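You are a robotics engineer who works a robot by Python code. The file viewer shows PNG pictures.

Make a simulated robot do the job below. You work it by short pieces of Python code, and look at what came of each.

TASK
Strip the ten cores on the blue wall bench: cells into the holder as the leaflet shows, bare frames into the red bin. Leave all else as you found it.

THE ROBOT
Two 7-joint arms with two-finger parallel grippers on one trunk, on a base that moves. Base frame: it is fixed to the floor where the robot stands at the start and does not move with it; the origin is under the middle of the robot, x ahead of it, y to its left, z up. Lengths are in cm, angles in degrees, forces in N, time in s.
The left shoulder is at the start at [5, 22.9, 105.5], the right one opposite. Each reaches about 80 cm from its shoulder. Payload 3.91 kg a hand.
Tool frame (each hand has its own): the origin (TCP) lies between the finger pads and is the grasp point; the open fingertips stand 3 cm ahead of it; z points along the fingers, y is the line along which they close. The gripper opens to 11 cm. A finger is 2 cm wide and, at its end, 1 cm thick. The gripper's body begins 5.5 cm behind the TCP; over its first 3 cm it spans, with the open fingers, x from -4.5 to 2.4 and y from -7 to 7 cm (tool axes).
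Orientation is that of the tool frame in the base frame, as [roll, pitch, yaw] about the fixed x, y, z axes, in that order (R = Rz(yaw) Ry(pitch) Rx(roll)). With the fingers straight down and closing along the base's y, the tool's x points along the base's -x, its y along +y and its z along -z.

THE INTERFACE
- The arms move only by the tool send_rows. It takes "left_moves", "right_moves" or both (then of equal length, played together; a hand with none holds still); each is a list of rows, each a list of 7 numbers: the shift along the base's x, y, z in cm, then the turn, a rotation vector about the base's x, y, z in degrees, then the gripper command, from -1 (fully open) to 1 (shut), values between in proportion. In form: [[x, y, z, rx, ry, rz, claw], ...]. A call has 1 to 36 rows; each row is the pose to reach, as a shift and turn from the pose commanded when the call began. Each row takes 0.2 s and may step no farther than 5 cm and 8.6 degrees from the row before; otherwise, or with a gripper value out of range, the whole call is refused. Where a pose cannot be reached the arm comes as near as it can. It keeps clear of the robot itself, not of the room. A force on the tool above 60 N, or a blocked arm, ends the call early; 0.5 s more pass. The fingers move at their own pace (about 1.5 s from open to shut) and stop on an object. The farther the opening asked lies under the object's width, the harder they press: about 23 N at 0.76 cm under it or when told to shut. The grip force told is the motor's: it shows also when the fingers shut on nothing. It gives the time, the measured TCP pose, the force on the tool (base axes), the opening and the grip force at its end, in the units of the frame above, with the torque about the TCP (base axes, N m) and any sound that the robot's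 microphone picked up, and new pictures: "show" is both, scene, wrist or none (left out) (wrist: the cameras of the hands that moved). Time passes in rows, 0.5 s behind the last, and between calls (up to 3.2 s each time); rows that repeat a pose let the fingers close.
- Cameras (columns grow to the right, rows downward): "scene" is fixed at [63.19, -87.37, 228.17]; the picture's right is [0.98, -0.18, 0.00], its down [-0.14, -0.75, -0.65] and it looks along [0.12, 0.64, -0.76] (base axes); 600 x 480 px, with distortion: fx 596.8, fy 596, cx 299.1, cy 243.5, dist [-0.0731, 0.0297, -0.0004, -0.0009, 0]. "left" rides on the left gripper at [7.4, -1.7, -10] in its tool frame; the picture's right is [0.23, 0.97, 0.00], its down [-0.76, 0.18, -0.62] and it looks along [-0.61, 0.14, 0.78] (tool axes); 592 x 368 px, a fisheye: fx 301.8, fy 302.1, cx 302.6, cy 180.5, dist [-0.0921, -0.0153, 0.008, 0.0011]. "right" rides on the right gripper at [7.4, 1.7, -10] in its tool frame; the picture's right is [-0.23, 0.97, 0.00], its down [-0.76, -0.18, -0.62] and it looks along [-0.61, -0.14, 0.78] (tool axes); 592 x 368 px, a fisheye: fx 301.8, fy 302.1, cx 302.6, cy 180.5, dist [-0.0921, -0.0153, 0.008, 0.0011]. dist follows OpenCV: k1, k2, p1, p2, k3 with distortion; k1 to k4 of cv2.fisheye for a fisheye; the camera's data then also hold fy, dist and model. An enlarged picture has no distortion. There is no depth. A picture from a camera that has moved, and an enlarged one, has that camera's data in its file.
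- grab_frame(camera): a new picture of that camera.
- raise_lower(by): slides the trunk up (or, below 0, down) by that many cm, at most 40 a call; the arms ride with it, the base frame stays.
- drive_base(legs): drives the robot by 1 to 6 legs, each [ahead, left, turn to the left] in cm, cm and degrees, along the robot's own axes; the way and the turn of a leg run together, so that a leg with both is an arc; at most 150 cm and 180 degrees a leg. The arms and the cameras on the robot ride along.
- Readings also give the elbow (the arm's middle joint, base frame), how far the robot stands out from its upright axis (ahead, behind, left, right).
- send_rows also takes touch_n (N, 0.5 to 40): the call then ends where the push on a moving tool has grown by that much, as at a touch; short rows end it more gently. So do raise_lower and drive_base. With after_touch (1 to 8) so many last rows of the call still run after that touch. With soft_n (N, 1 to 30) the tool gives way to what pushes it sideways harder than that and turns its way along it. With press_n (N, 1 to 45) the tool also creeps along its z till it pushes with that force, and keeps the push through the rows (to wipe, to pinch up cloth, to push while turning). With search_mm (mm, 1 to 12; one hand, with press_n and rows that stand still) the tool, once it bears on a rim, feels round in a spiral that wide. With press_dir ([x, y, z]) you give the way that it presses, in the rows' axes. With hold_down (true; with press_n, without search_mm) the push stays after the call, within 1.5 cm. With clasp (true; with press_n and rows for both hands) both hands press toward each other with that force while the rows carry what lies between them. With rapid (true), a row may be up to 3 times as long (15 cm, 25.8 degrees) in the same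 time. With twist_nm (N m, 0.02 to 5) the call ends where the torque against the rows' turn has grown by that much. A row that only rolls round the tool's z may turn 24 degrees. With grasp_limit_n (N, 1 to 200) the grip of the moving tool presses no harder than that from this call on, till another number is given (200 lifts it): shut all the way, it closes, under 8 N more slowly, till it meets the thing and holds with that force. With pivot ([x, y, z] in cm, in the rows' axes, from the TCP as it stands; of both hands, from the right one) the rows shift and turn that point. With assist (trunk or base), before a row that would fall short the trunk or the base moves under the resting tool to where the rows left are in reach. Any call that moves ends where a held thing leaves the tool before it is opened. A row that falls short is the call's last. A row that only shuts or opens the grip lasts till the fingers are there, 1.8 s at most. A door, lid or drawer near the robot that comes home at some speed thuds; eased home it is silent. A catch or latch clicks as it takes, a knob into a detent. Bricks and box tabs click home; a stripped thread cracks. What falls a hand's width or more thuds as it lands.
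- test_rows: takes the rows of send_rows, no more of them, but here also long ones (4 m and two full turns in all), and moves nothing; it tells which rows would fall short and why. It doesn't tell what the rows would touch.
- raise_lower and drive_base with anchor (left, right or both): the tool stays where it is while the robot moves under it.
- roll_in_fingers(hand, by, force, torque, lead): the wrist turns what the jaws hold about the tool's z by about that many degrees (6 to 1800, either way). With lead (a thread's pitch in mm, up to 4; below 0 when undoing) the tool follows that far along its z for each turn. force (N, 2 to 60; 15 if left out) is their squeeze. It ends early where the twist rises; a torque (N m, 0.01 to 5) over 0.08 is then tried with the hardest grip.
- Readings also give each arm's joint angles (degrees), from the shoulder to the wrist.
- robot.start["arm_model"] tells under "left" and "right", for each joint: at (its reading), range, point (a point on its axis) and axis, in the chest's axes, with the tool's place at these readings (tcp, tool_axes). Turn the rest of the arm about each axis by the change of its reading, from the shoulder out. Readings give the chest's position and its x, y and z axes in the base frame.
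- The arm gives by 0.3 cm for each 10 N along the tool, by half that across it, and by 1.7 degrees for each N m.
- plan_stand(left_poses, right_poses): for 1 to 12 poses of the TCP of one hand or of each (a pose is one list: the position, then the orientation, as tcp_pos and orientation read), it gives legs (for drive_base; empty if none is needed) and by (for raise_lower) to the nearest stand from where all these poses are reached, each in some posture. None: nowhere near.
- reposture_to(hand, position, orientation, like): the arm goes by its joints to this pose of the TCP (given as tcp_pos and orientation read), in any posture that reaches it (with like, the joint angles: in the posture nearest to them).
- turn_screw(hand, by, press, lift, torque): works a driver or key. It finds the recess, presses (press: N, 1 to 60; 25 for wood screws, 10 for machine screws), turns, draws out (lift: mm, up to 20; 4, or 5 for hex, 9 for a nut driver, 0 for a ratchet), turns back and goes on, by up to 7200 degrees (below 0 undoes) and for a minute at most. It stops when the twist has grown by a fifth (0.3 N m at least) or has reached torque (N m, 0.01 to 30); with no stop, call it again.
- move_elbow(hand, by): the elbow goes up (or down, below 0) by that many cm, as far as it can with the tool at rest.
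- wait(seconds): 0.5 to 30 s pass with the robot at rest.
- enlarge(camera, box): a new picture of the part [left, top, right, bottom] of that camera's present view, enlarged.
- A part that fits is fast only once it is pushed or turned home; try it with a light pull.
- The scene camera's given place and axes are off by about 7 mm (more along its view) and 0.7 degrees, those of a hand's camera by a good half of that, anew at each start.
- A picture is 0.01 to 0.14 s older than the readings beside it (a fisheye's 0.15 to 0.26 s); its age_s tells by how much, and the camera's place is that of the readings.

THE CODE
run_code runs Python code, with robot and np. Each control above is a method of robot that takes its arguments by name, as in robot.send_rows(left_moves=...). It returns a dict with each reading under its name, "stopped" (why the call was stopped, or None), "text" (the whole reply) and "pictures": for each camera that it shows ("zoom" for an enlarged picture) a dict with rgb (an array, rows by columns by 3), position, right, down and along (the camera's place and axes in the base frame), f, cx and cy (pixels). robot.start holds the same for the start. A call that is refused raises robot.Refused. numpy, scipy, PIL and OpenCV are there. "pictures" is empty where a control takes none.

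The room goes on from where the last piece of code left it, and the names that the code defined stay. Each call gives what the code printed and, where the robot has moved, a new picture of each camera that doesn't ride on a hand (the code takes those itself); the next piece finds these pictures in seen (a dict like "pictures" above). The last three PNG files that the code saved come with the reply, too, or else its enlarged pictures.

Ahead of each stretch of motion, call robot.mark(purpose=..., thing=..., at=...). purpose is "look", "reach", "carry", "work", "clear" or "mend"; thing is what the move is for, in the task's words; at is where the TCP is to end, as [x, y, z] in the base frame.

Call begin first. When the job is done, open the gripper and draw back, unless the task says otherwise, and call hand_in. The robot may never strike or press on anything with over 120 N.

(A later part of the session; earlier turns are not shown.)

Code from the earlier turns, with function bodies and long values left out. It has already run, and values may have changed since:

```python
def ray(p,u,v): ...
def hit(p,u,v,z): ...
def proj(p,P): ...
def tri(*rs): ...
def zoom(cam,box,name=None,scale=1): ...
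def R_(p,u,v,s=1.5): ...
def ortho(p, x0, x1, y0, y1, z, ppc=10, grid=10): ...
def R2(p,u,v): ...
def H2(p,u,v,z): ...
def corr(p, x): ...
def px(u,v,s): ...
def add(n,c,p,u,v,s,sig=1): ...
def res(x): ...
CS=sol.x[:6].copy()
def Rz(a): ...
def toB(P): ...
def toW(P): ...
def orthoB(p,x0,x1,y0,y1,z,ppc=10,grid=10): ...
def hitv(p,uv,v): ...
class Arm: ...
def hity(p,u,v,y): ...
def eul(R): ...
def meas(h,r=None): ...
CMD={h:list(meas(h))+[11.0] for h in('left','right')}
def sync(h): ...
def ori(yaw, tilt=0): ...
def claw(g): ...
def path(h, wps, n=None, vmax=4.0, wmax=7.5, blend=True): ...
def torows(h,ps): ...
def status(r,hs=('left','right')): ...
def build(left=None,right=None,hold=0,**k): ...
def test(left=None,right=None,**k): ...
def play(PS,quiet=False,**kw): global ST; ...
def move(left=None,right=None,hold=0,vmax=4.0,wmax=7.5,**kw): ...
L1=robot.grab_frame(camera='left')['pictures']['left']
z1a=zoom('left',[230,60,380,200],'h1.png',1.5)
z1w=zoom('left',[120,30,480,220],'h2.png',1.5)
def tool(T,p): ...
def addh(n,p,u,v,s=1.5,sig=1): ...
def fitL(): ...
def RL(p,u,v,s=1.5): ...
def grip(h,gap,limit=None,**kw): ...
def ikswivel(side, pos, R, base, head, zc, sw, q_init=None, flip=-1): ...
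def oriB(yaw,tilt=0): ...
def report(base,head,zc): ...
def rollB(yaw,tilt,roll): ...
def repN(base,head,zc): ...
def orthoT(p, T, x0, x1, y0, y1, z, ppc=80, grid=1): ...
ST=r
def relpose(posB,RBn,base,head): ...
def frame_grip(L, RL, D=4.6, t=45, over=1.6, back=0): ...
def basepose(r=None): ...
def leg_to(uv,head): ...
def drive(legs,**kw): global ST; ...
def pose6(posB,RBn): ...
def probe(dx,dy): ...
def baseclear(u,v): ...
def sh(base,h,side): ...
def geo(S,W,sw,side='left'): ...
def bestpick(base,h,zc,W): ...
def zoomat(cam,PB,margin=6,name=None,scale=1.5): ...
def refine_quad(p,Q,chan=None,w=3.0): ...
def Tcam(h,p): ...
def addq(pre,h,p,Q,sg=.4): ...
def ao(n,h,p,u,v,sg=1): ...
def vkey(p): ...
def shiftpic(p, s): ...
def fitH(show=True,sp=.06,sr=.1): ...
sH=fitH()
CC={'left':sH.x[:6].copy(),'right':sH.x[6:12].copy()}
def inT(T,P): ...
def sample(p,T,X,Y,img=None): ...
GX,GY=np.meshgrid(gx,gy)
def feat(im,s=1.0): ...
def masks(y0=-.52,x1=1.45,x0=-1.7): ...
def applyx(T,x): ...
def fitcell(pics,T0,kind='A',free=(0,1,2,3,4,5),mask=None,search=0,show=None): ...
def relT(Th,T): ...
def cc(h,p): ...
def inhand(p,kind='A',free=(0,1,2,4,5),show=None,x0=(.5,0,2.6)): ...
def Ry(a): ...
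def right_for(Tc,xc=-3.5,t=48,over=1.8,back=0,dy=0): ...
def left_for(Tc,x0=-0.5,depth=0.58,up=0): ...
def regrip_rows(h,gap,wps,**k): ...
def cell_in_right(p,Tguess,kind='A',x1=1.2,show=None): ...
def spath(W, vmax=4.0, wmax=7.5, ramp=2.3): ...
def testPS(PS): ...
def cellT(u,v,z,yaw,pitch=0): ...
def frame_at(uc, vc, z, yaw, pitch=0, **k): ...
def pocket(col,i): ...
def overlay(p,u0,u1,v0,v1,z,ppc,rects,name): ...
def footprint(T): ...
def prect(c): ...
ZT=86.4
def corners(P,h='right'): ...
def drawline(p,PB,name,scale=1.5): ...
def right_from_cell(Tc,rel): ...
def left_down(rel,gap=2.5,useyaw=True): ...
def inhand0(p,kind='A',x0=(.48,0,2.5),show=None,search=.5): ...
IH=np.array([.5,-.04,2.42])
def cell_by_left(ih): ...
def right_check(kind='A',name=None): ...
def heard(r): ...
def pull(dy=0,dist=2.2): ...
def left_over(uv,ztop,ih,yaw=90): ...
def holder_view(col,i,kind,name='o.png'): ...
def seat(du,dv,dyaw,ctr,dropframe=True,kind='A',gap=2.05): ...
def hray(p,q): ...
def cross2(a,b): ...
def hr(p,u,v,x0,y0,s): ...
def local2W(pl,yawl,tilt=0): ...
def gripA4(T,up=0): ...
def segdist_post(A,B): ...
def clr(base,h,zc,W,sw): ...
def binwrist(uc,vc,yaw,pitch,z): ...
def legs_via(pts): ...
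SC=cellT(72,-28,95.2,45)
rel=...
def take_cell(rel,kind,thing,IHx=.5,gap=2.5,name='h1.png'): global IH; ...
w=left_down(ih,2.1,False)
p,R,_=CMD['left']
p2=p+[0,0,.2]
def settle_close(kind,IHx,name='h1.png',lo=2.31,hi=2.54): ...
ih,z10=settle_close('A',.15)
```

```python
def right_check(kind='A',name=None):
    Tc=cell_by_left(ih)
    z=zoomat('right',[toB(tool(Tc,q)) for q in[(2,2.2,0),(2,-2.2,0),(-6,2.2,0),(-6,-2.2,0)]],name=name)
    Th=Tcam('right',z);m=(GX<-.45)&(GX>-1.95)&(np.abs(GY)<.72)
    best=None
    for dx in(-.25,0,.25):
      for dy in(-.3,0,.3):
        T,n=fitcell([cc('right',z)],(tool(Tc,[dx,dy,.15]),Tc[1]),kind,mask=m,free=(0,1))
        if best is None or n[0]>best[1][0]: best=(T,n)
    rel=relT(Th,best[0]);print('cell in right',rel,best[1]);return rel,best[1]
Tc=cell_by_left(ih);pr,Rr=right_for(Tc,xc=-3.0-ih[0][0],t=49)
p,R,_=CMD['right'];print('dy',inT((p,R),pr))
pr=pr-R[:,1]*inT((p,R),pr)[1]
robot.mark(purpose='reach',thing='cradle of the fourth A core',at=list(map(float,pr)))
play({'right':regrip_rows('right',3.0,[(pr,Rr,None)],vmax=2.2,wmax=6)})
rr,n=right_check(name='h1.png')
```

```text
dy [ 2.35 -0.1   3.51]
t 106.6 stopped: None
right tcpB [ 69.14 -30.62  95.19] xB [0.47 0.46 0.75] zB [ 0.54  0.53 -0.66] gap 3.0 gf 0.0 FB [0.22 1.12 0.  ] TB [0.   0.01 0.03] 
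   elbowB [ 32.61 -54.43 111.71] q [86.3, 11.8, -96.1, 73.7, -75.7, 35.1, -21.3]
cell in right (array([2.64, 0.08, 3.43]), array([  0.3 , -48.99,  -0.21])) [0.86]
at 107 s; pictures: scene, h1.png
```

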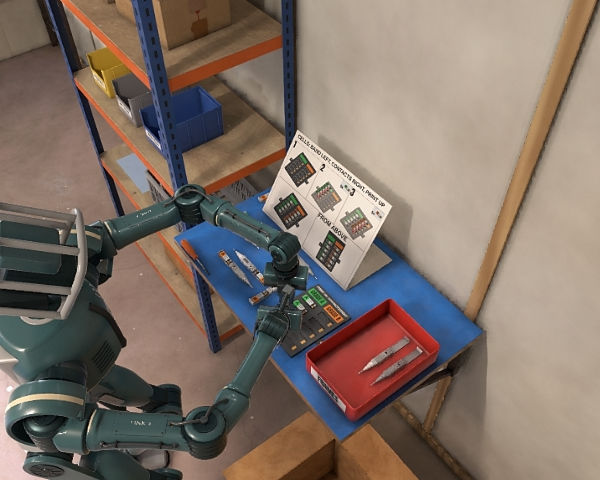

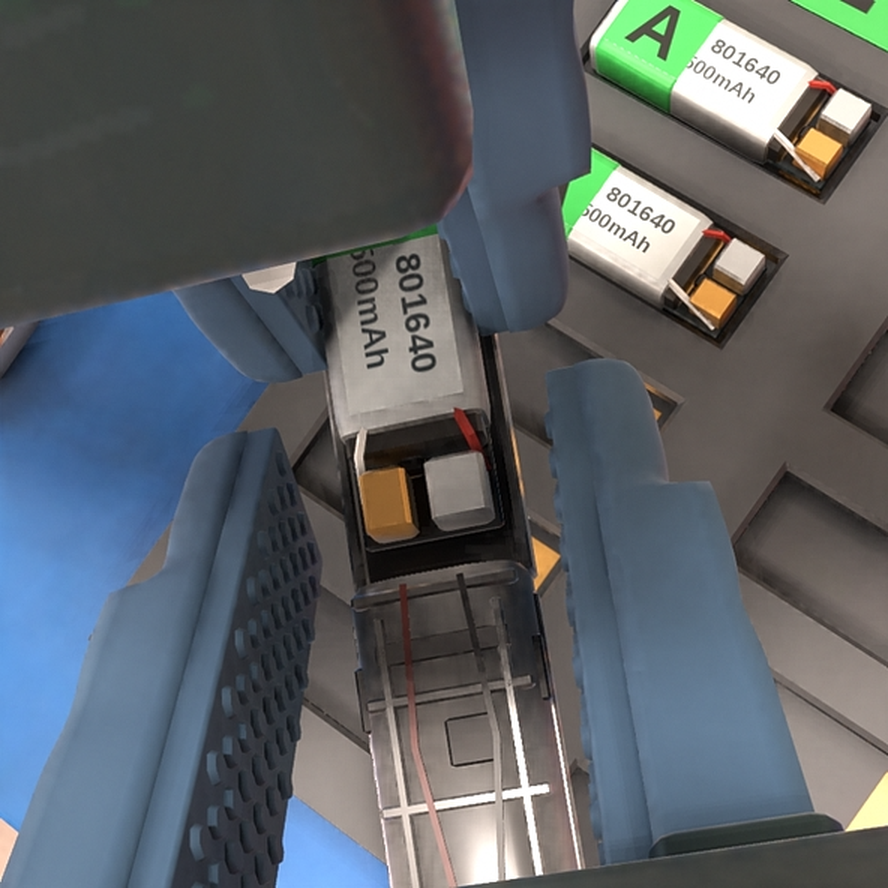

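```python
XC=-3.0-ih[0][0]
r=pull(dy=.06)
z11=zoom('left',[230,90,380,230],'h1.png',1.5);ih,n,_=inhand0(z11,x0=(.15,0,2.45));print(ih,n)
def deliver(col,i,lane,zf=91.6,yawf=-8,pitch=0,go=True,kind=None,uf=77.7):
    p,R,_=CMD['left'];k=dict(xc=XC,t=49)
    pv,Rv=left_over(pocket(col,i)+[0,.15],88.4,ih,89.6)
    Tn=(tool(CMD['right'],[0,0,0]),CMD['right'][1]@Ry(-49))
    o=toB(tool(SC,[-6.35-5,0,0]));yaw0=np.degrees(np.arctan2(*toB(SC[1][:,0])[[1,0]]))
    w1=frame_at(o[0]+2,o[1]-2,95.5,yaw0-8,0,**k);w2=frame_at(uf-.5,lane,95.6,yawf+4,pitch,**k);w3=frame_at(uf,lane,zf,yawf,pitch,**k)
    PS=spath({'left':[(p+[0,0,.5],None,None),(pv+[0,0,3],Rv,None),(pv,Rv,None)],'right':[(*w1,None),(*w2,None),(*w3,None)]})
    for h in PS: PS[h].append(PS[h][-1])
    print('lowest hand corner %.1f'%corners(w3)[:4,2].min())
    if testPS(PS) and go:
        robot.mark(purpose='carry',thing='bare frame to the red bin, cell %s to its pocket'%col,at=list(map(float,w3[0])))
        play(PS);return True
deliver('A',2,-46.8,go=False)
```

```text
right gap 1.98 F [-0.3, 0.4, -0.5]
t 108.9 stopped: None
left tcpB [ 71.76 -27.83  99.7 ] xB [ 0.71  0.7  -0.  ] zB [-0. -0. -1.] gap 1.56 gf 23.4 FB [ 0.4  -0.31 -0.6 ] TB [ 0.02 -0.03 -0.03] 
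   elbowB [ 61.89   0.43 115.61] q [93.8, 26.7, -87.5, 70.8, 92.1, -95.0, -60.9]
  >> heard: pop
(array([ 0.09, -0.04,  2.46]), array([-0.  , -0.  , -0.34])) [0.98]
lowest hand corner 93.7
12 rows: every row is in reach
at 109 s; pictures: scene, h1.png
```

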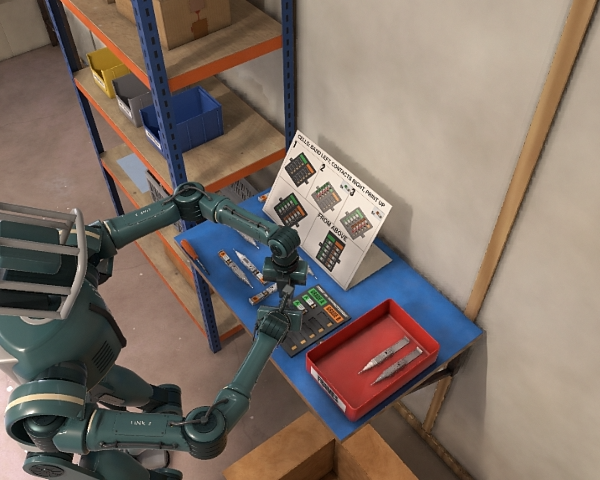

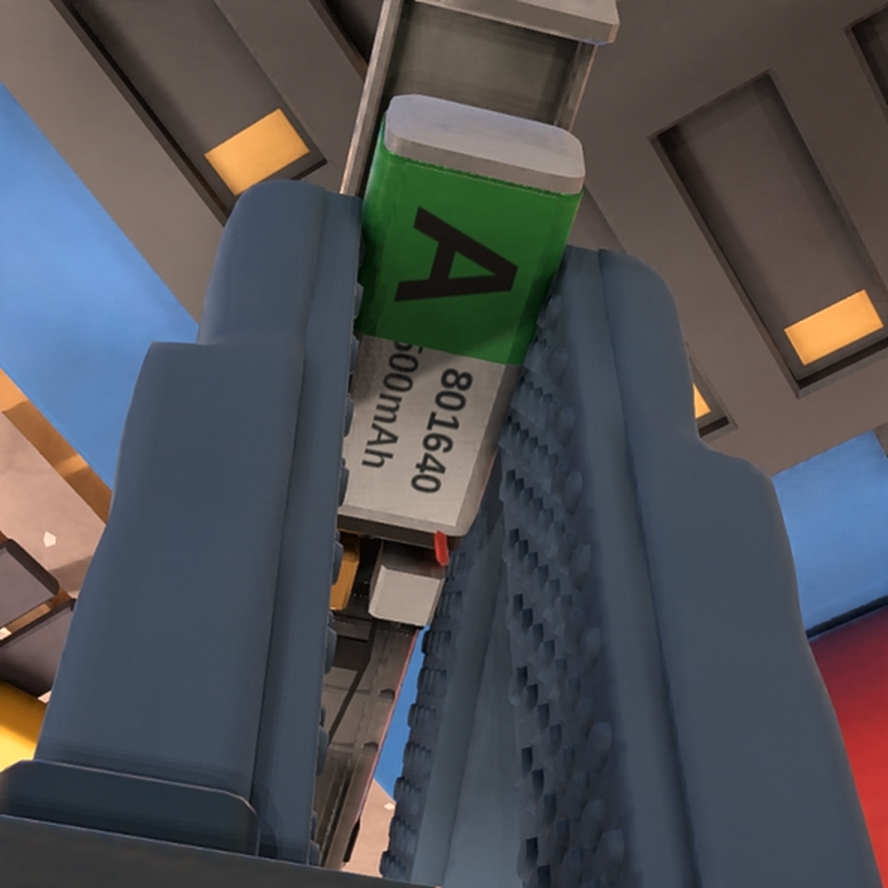

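```python
def deliver(col,i,lane,zf=91.6,yawf=-8,pitch=0,go=True,uf=77.7):
    p,R,_=CMD['left'];k=dict(xc=XC,t=49)
    pv,Rv=left_over(pocket(col,i)+[0,.15],88.4,ih,89.6)
    o=toB(tool(SC,[-6.35-4.5,0,0]));yaw0=np.degrees(np.arctan2(*toB(SC[1][:,0])[[1,0]]))
    w1=frame_at(o[0]+2,o[1]-2,95.9,yaw0-8,0,**k);w2=frame_at(uf-.5,lane,96.7,yawf+4,pitch,**k);w3=frame_at(uf,lane,zf,yawf,pitch,**k)
    PS=spath({'left':[(p+[0,0,1.0],None,None),(pv+[0,0,4],Rv,None),(pv,Rv,None)],'right':[(*w1,None),(*w2,None),(*w3,None)]})
    for h in PS: PS[h].append(PS[h][-1])
    print('lowest hand corner %.1f'%corners(w3)[:4,2].min())
    if testPS(PS) and go:
        robot.mark(purpose='carry',thing='bare frame to the red bin, cell %s to its pocket'%col,at=list(map(float,w3[0])))
        play(PS);return True
if deliver('A',2,-46.8):
    hp2,ih,ctr=holder_view('A',2,'A')
    zoom('scene',[280,280,455,430],'h2.png',1.5)
```

```text
lowest hand corner 93.7
12 rows: every row is in reach
t 111.7 stopped: None
left tcpB [ 74.03 -26.58  91.26] xB [ 0.01  1.   -0.  ] zB [ 0.01 -0.   -1.  ] gap 1.56 gf 22.6 FB [-0.36  0.4  -0.5 ] TB [ 0.02 -0.01 -0.02] 
   elbowB [ 61.98   0.82 112.29] q [86.6, 27.7, -91.7, 67.9, 88.2, -85.7, -20.0]
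right tcpB [ 79.71 -47.07  92.14] xB [ 0.65 -0.09  0.75] zB [ 0.75 -0.11 -0.66] gap 1.97 gf 22.9 FB [-0.53 -0.4  -1.3 ] TB [-0.04  0.02 -0.02] 
   elbowB [ 36.55 -48.12 112.47] q [88.4, -3.1, -115.0, 38.6, -98.9, 28.8, 36.5]
in hand (array([ 0.09, -0.05,  2.47]), array([ 0.  ,  0.  , -0.37])) [0.96] cell middle [ 73.98 -27.27  88.97] yaw 90.00
at 112 s; pictures: scene, o.png, h2.png
```

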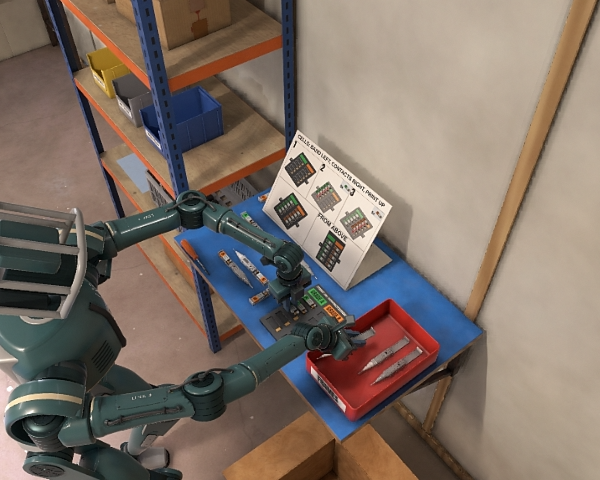

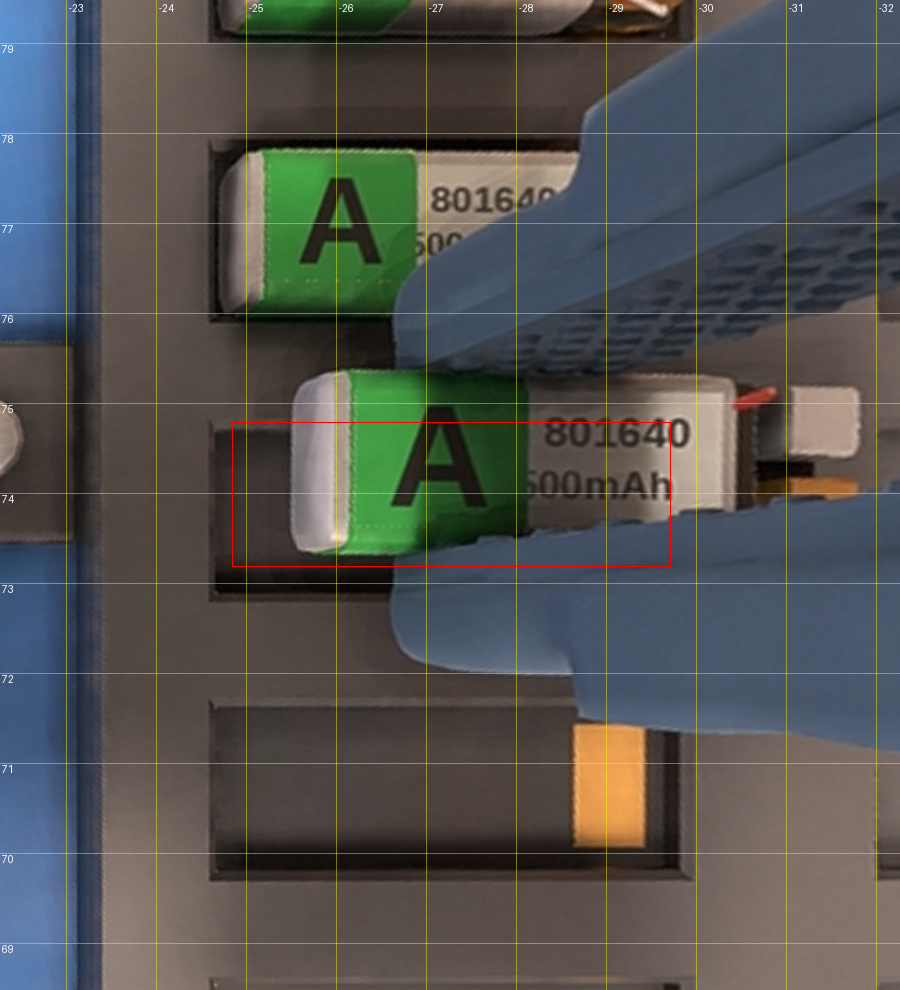

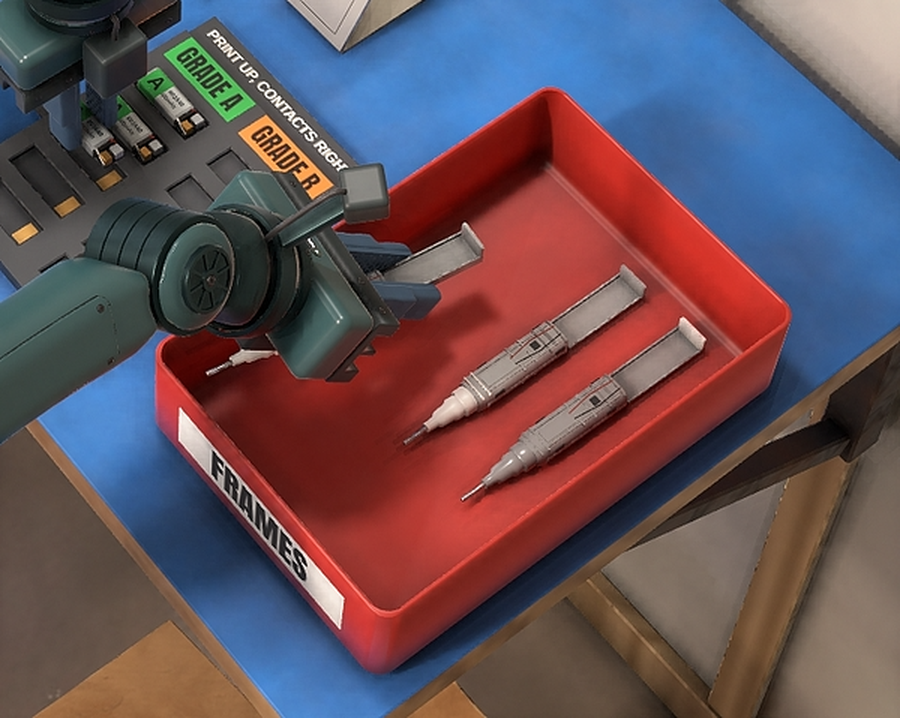

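```python
def seat(du,dv,dyaw,ctr,dropframe=True,kind='A',gap=2.05):
    p,R,_=CMD['left'];R2=Rz(dyaw)@R;p2=p+toW([du,dv,0]);d=ctr[2]-86.87
    zs=[-.15*d,-.45*d,-(d-.6),-(d-.25),-d,-(d+.2),-(d+.4),-(d+.55)]
    PS={'left':[(p2+[0,0,z],R2,0) for z in zs]}
    if dropframe: PS['right']=[(CMD['right'][0],CMD['right'][1],3.0)]*len(zs)
    robot.mark(purpose='carry',thing='cell %s into its pocket'%kind+(', frame into the bin' if dropframe else ''),at=list(map(float,p2+[0,0,-d])))
    keep=list(PS['right'][-1]) if dropframe else None
    r=play(PS,touch_n=4,quiet=True)
    if keep: CMD['right']=keep
    z=zoom('left',[230,90,380,230]);ih_,n,Tc=inhand0(z,kind,x0=ih[0]);top=Tc[0][2]
    print('stopped',r['stopped'] is not None,'cell top %.2f'%top,'tcp z %.2f'%meas('left')[0][2],ih_,'F',r['left_wrist_force'],heard(r))
    if r['stopped'] and top<87.1:
        robot.mark(purpose='clear',thing='cell %s in its pocket'%kind,at=list(map(float,CMD['left'][0])))
        r=grip('left',gap,quiet=True);print('released',r['left_finger_gap'],r['left_wrist_force'],heard(r));return True
    return False
ok=seat(-.18,0,0,ctr)
hq,ih_,ctr_=holder_view('A',2,'A')
zoom('scene',[280,280,455,430],'h2.png',1.5);print(ST['chest position'])
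```

```text
synced left
synced right
stopped True cell top 86.95 tcp z 89.27 (array([ 0.09, -0.04,  2.47]), array([ 0.  , -0.  , -0.39])) F [0.2, -0.6, 0.0] []
released 2.05 [-0.3, 0.2, -0.3] []
in hand (array([ 0.14, -0.05,  2.46]), array([-0.  , -0.  , -0.56])) [0.99] cell middle [ 73.84 -27.23  86.97] yaw 90.15
[19.66, -4.91, 114.05]
at 114 s; pictures: scene, o.png, h2.png
```

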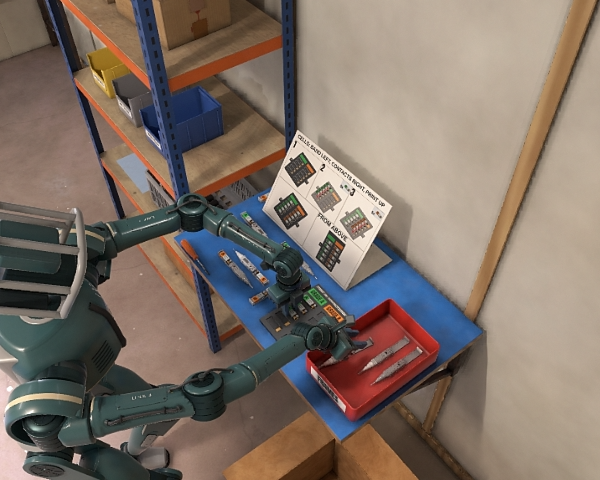

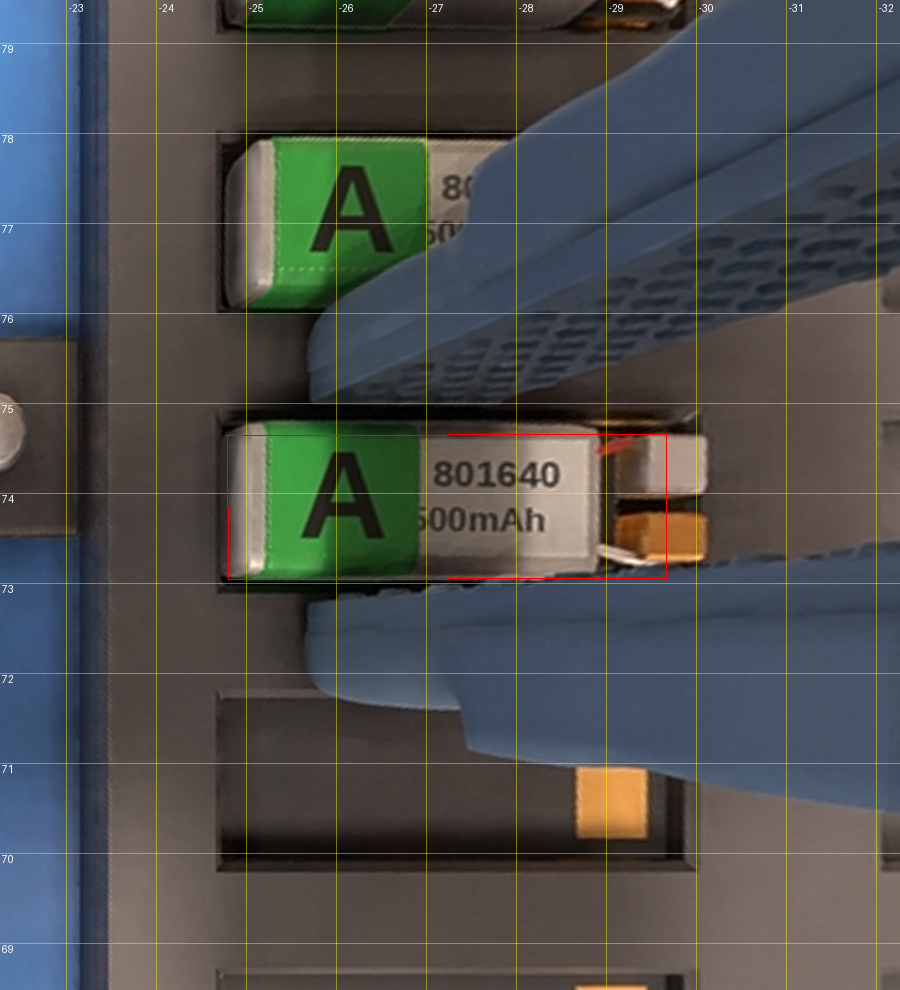

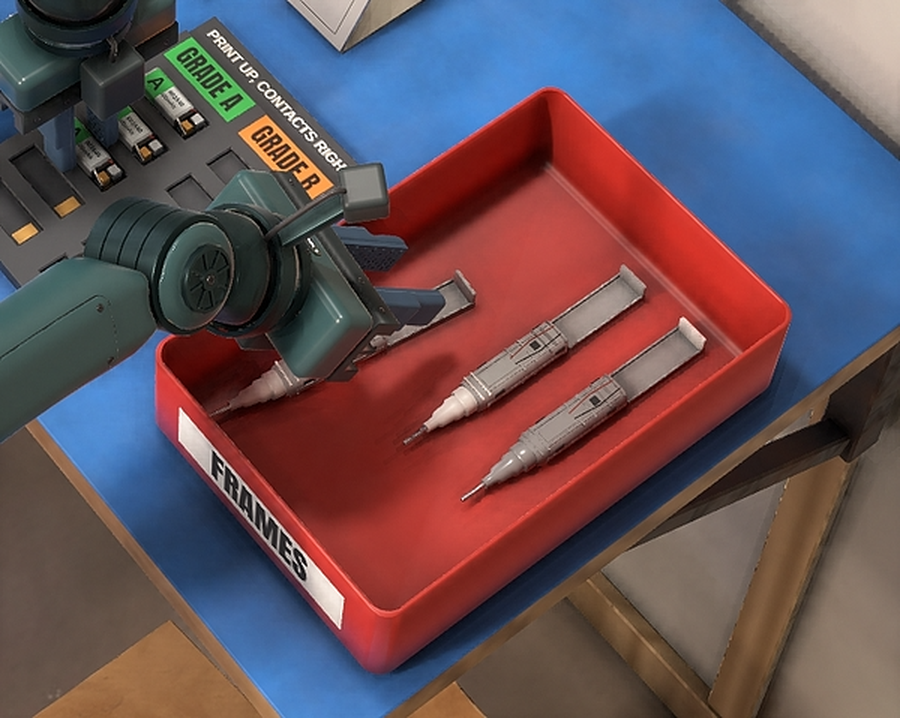

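```python
SC=cellT(72,-28,95.0,45)
def right_ready(back=7): return right_for(SC,xc=-3.45,t=49,back=back)
def fetch(Tc,thing,mid=None,gap=2.8,rightout=True,go=True,vmax=4.0):
    p,R,_=CMD['left'];g=left_for(Tc,x0=-.45,depth=.45)
    L=[(p+[0,0,3.2],None,None)]+(mid or [])+[(g[0]+[0,0,3.6],g[1],gap),(*g,gap)]
    W={'left':L}
    if rightout:
        pr,Rr,_=CMD['right'];rd=right_ready()
        W['right']=[(pr+toW([-1.5,0,max(0,97.6-pr[2])]),None,3.0)]+[(None,None,None)]*len(mid or [])+[(*rd,3.6),(None,None,None)]
    PS=spath(W,vmax=vmax)
    for h in PS: PS[h].append(PS[h][-1])
    if testPS(PS) and go:
        robot.mark(purpose='reach',thing=thing,at=list(map(float,g[0])))
        play(PS);return True
def settle_close(kind,IHx=.48,name='h1.png',lo=2.31,hi=2.55):
    for k in range(3):
        z=zoom('left',[230,90,380,230]);rel,n,_=inhand0(z,kind,x0=(IHx,0,2.55),search=.8);print(' before shutting',rel,n)
        assert n[0]>.8 and abs(rel[1][2])<8
        p,R,g=CMD['left'];e=rel[0]-np.array([IHx,-.05,2.43])
        if lo<rel[0][2]<hi and abs(e[1])<.25 and abs(e[0])<.3 and abs(rel[1][2])<2.5: break
        e[2]*=.9;play({'left':[(p+R@e,R@Rz(rel[1][2]+.4),g)]*3},quiet=True)
    r=grip('left',0,200)
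    z=zoom('left',[230,90,380,230],name,1.5);ih,n,_=inhand0(z,kind,x0=(IHx,0,2.45));print('in hand',ih,n)
    return ih,z
if fetch(cellT(87.2,-6.82,ZT,90.3),'cell of the A core on the free strip'):
    ih,z10=settle_close('A')
```

```text
12 rows: every row is in reach
t 117.0 stopped: None
left tcpB [87.1  -6.84 88.89] xB [-0.  1.  0.] zB [-0.01  0.   -1.  ] gap 2.77 gf 0.1 FB [ 0.94 -0.13 -0.1 ] TB [0. 0. 0.] 
   elbowB [ 61.69   8.79 111.13] q [83.1, 42.2, -89.1, 47.9, 88.9, -84.1, -54.2]
right tcpB [ 65.03 -34.7  100.11] xB [0.46 0.47 0.75] zB [ 0.53  0.53 -0.66] gap 3.56 gf 0.1 FB [0.13 0.05 0.2 ] TB [-0.03 -0.01 -0.01] 
   elbowB [ 28.33 -59.17 115.15] q [92.7, 23.0, -96.5, 85.4, -71.1, 37.9, -21.6]
 before shutting (array([0.32, 0.21, 2.5 ]), array([ 0.  , -0.  , -0.37])) [0.99]
 before shutting (array([ 0.6 , -0.08,  2.38]), array([ 0.  ,  0.  , -0.31])) [0.99]
t 118.4 stopped: None
left tcpB [87.33 -7.18 88.67] xB [-0.  1.  0.] zB [-0.01  0.   -1.  ] gap 1.54 gf 22.8 FB [ 0.31  0.4  -0.5 ] TB [-0.01  0.02 -0.02] 
   elbowB [ 61.96   8.45 111.27] q [83.0, 41.1, -89.0, 46.0, 88.9, -84.1, -55.0]
in hand (array([ 0.54, -0.05,  2.39]), array([ 0.  ,  0.  , -0.33])) [0.99]
at 118 s; pictures: scene, h1.png
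```

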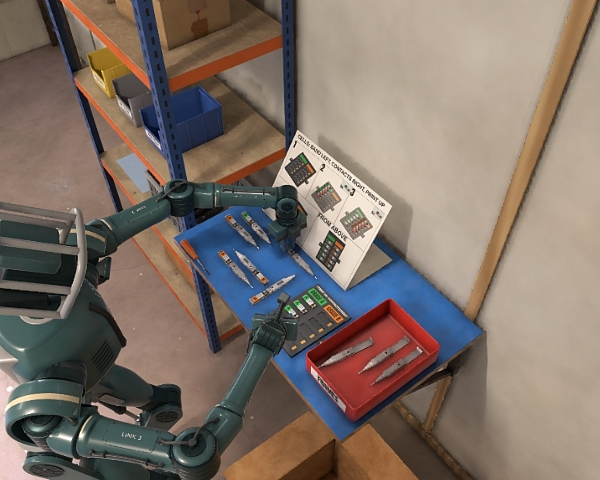

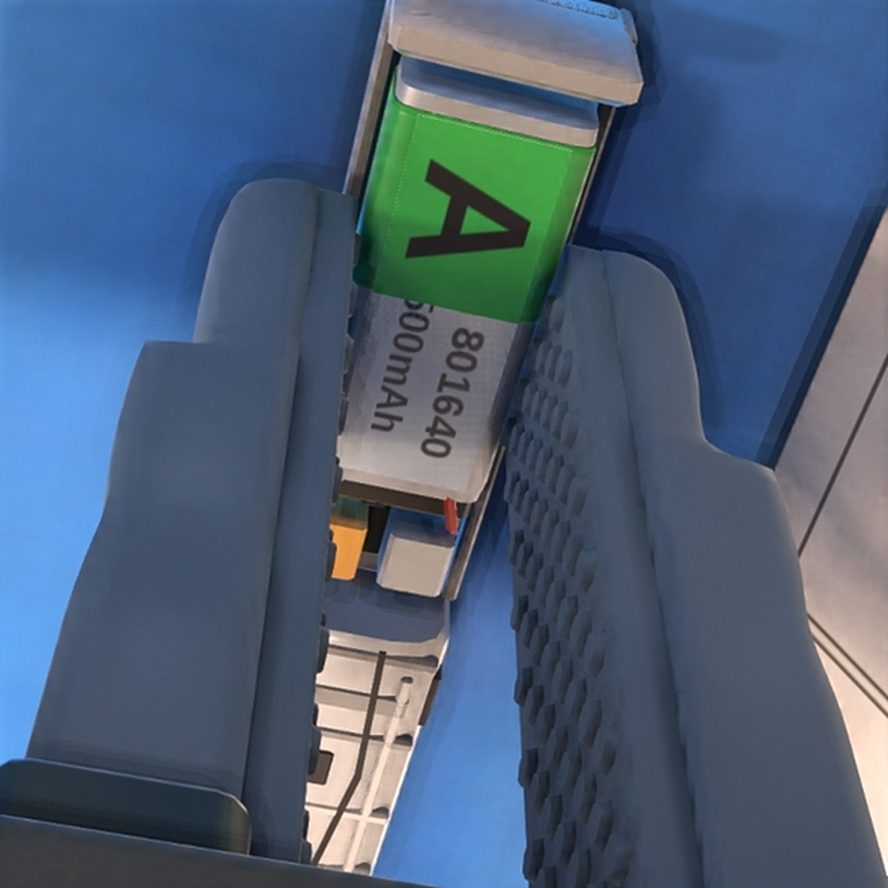

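```python
def to_station(thing,kind,mid=None,vmax=4.0,go=True,lift=4):
    global XC
    p,R,_=CMD['left'];XC=-3.0-ih[0][0]
    off=np.array([ih[0][0],0,ih[0][2]+.03])
    fin=(SC[0]-SC[1]@off,SC[1]);pre=(fin[0]+SC[1][:,0]*3+[0,0,-.5],SC[1])
    g=right_for(SC,xc=XC,t=49)
    L=[(p+[0,0,lift],None,0)]+(mid or [])+[(*pre,0),(*fin,0)]
    Rw=[(None,None,None)]*(1+len(mid or []))+[(*right_for(SC,xc=XC,t=49,back=6),3.5),(*g,3.2)]
    PS=spath({'left':L,'right':Rw},vmax=vmax)
    for h in PS: PS[h].append(PS[h][-1])
    if testPS(PS) and go:
        robot.mark(purpose='carry',thing=thing,at=list(map(float,fin[0])))
        play(PS);return True
if to_station('A core from the free strip, to the working place','A'):
    rr,n=right_check(name='h1.png')
```

```text
12 rows: every row is in reach
t 121.3 stopped: None
left tcpB [ 71.35 -28.14  97.11] xB [ 0.71  0.7  -0.01] zB [-0.01 -0.   -1.  ] gap 1.54 gf 23.0 FB [-0.62 -0.36  0.4 ] TB [-0.01 -0.   -0.04] 
   elbowB [ 62.19   0.4  114.96] q [91.5, 26.8, -88.8, 72.0, 91.1, -92.2, -60.0]
right tcpB [ 68.59 -31.01  95.21] xB [0.47 0.47 0.75] zB [ 0.53  0.53 -0.66] gap 3.23 gf 0.1 FB [-0.22  0.22  0.6 ] TB [-0.04  0.01 -0.03] 
   elbowB [ 32.2  -55.26 112.43] q [87.2, 13.0, -98.1, 74.8, -73.0, 34.1, -23.0]
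cell in right (array([ 2.84, -0.07,  3.57]), array([  0.11, -48.67,  -0.25])) [0.87]
at 121 s; pictures: scene, h1.png
```

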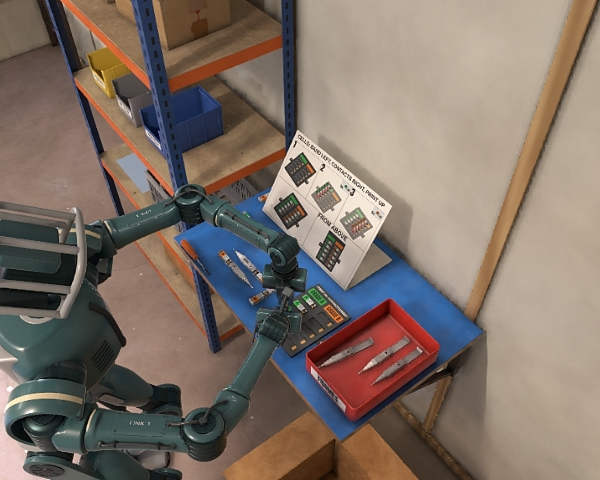

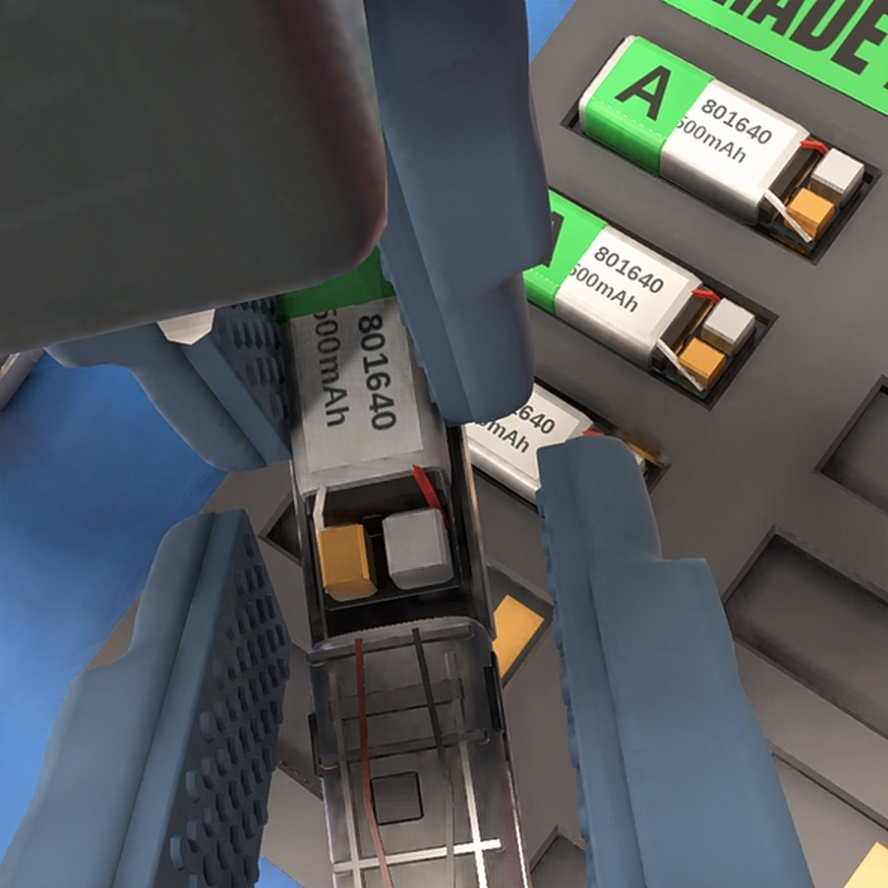

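```python
def strip(kind,dy):
    global ih
    r=pull(dy=dy if abs(dy)>.1 else 0)
    z=zoom('left',[230,90,380,230],'h1.png',1.5);ih,n,_=inhand0(z,kind,x0=ih[0]);print('after pull',ih,n,heard(r))
    return bool(heard(r)) and n[0]>.85 and ih[0][2]<2.65 and abs(r['left_wrist_force'][2])<3
if strip('A',rr[0][1]) and deliver('A',1,-49.9,zf=91.4,yawf=-5):
    hp2,ih,ctr=holder_view('A',1,'A')
    zoom('scene',[280,280,455,430],'h2.png',1.5)
```

```text
right gap 1.95 F [-2.4, 0.0, 0.7]
t 123.6 stopped: None
left tcpB [ 71.52 -28.34  99.66] xB [ 0.71  0.71 -0.  ] zB [-0. -0. -1.] gap 1.54 gf 23.3 FB [-0.63  0.31  0.1 ] TB [-0.01 -0.    0.  ] 
   elbowB [ 62.26   0.25 115.97] q [93.6, 26.2, -87.6, 71.2, 91.9, -94.7, -59.9]
  >> heard: pop
after pull (array([ 0.53, -0.05,  2.4 ]), array([-0.  , -0.  , -0.38])) [0.98] ['heard: pop']
lowest hand corner 93.5
12 rows: every row is in reach
t 126.3 stopped: None
left tcpB [ 70.91 -26.7   90.59] xB [0.01 1.   0.  ] zB [-0.  0. -1.] gap 1.54 gf 23.2 FB [0.54 0.18 0.4 ] TB [ 0.01  0.   -0.01] 
   elbowB [ 62.24   1.89 111.76] q [85.2, 29.3, -90.8, 76.0, 86.7, -85.9, -13.8]
right tcpB [ 79.2  -49.88  91.79] xB [ 0.65 -0.06  0.75] zB [ 0.75 -0.07 -0.66] gap 1.95 gf 23.4 FB [-0.9   0.22 -0.2 ] TB [-0.05 -0.04 -0.01] 
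   elbowB [ 35.79 -49.84 112.32] q [87.8, 0.3, -114.3, 37.9, -89.6, 26.2, 22.9]
in hand (array([ 0.53, -0.06,  2.4 ]), array([-0.  , -0.  , -0.37])) [0.98] cell middle [ 70.84 -27.03  88.27] yaw 89.65
at 126 s; pictures: scene, h1.png, o.png, h2.png
```

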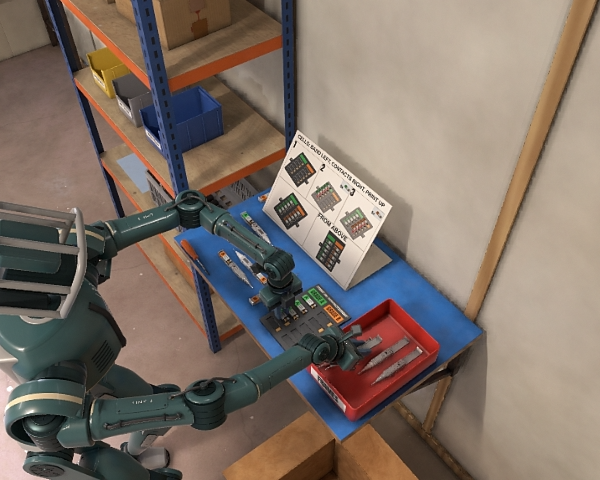

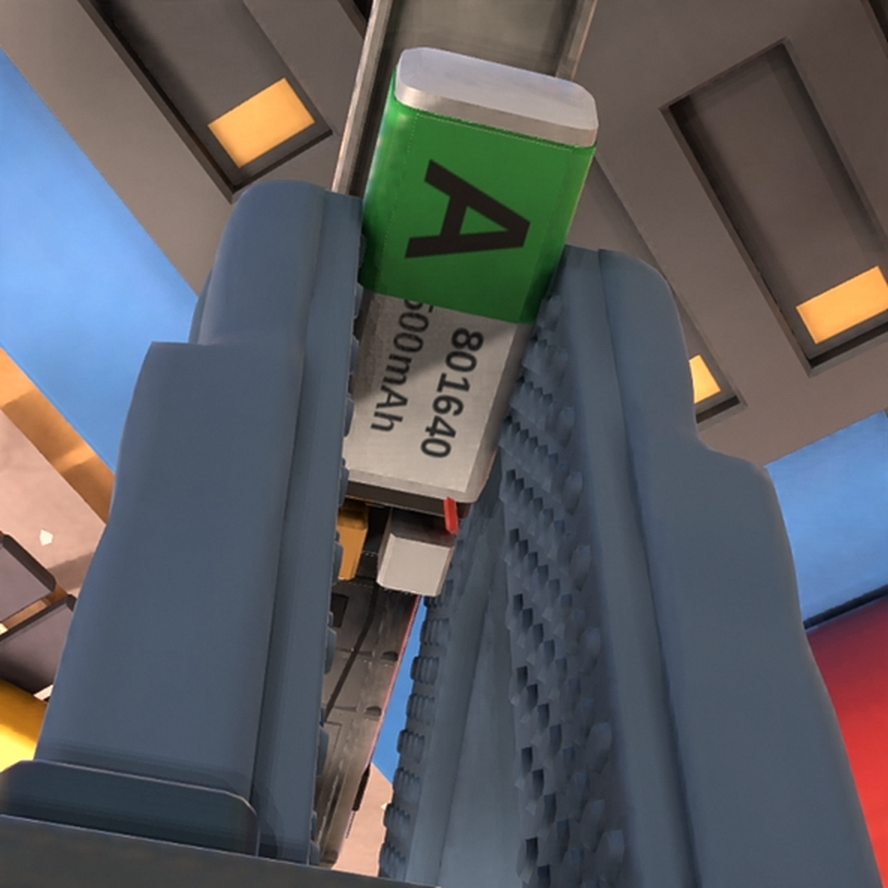

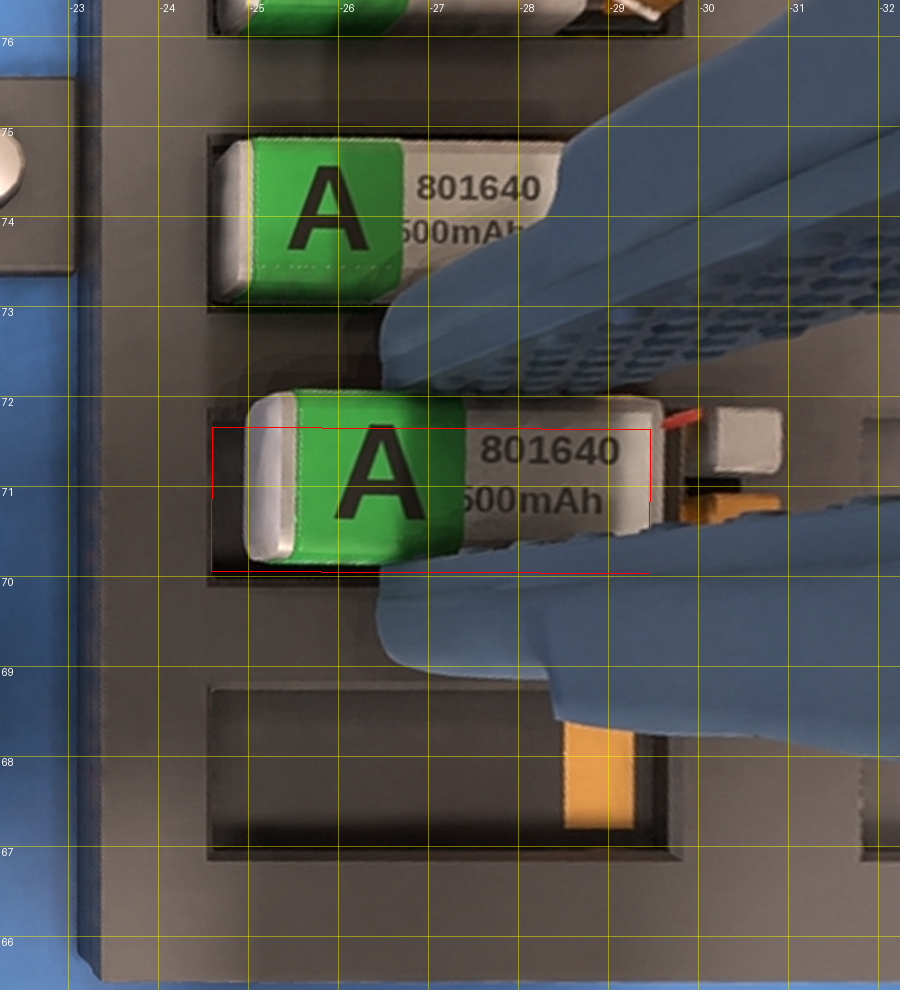

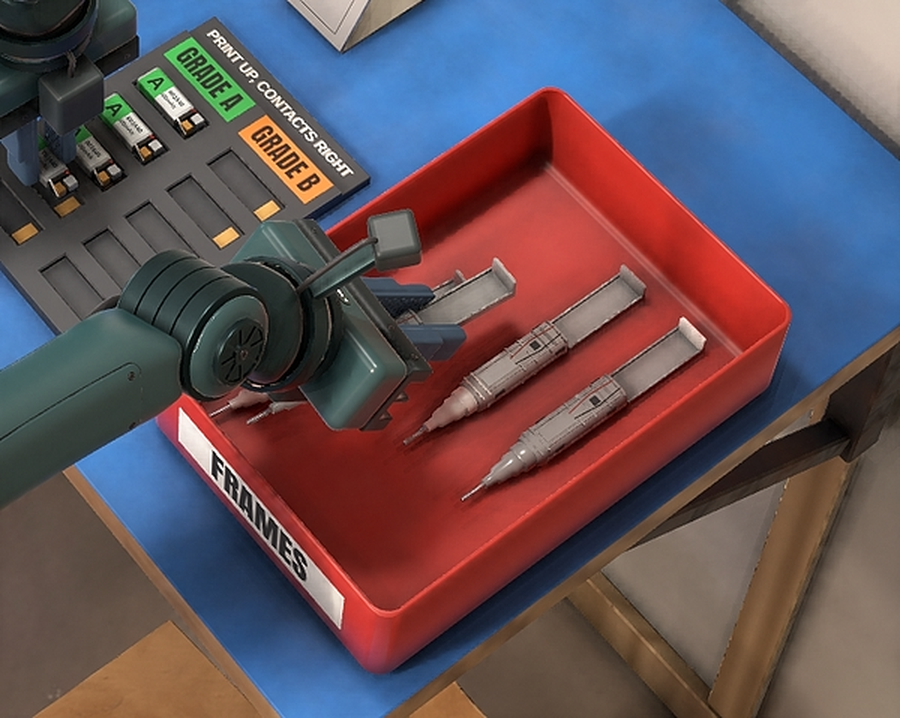

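```python
ok=seat(.05,-.15,.2,ctr)
hq,ih_,ctr_=holder_view('A',1,'A')
z1wc=shiftpic(corr(z1w,CC['left']+sH.V[vkey(z1a)]),sH.x[15:18])
L1c=shiftpic(corr(L1,CC['left']+sH.V[vkey(z1a)]),sH.x[15:18])
orthoB(L1c,76,104,-2,22,ZT,36,1).save('o2.png')
zs2=zoom('scene',[195,185,325,310]);orthoB(corr(zs2,CS),64,100,-24,22,ZT,24,2).save('o3.png')
```

```text
synced left
synced right
stopped True cell top 86.97 tcp z 89.20 (array([ 0.53, -0.05,  2.4 ]), array([-0.  ,  0.  , -0.42])) F [0.6, 0.1, 0.8] []
released 2.07 [0.0, 0.2, 0.6] []
in hand (array([ 0.53, -0.06,  2.43]), array([-0.  ,  0.  , -0.53])) [0.99] cell middle [ 70.77 -27.31  86.94] yaw 90.11
at 129 s; pictures: scene, o.png, o2.png, o3.png
```

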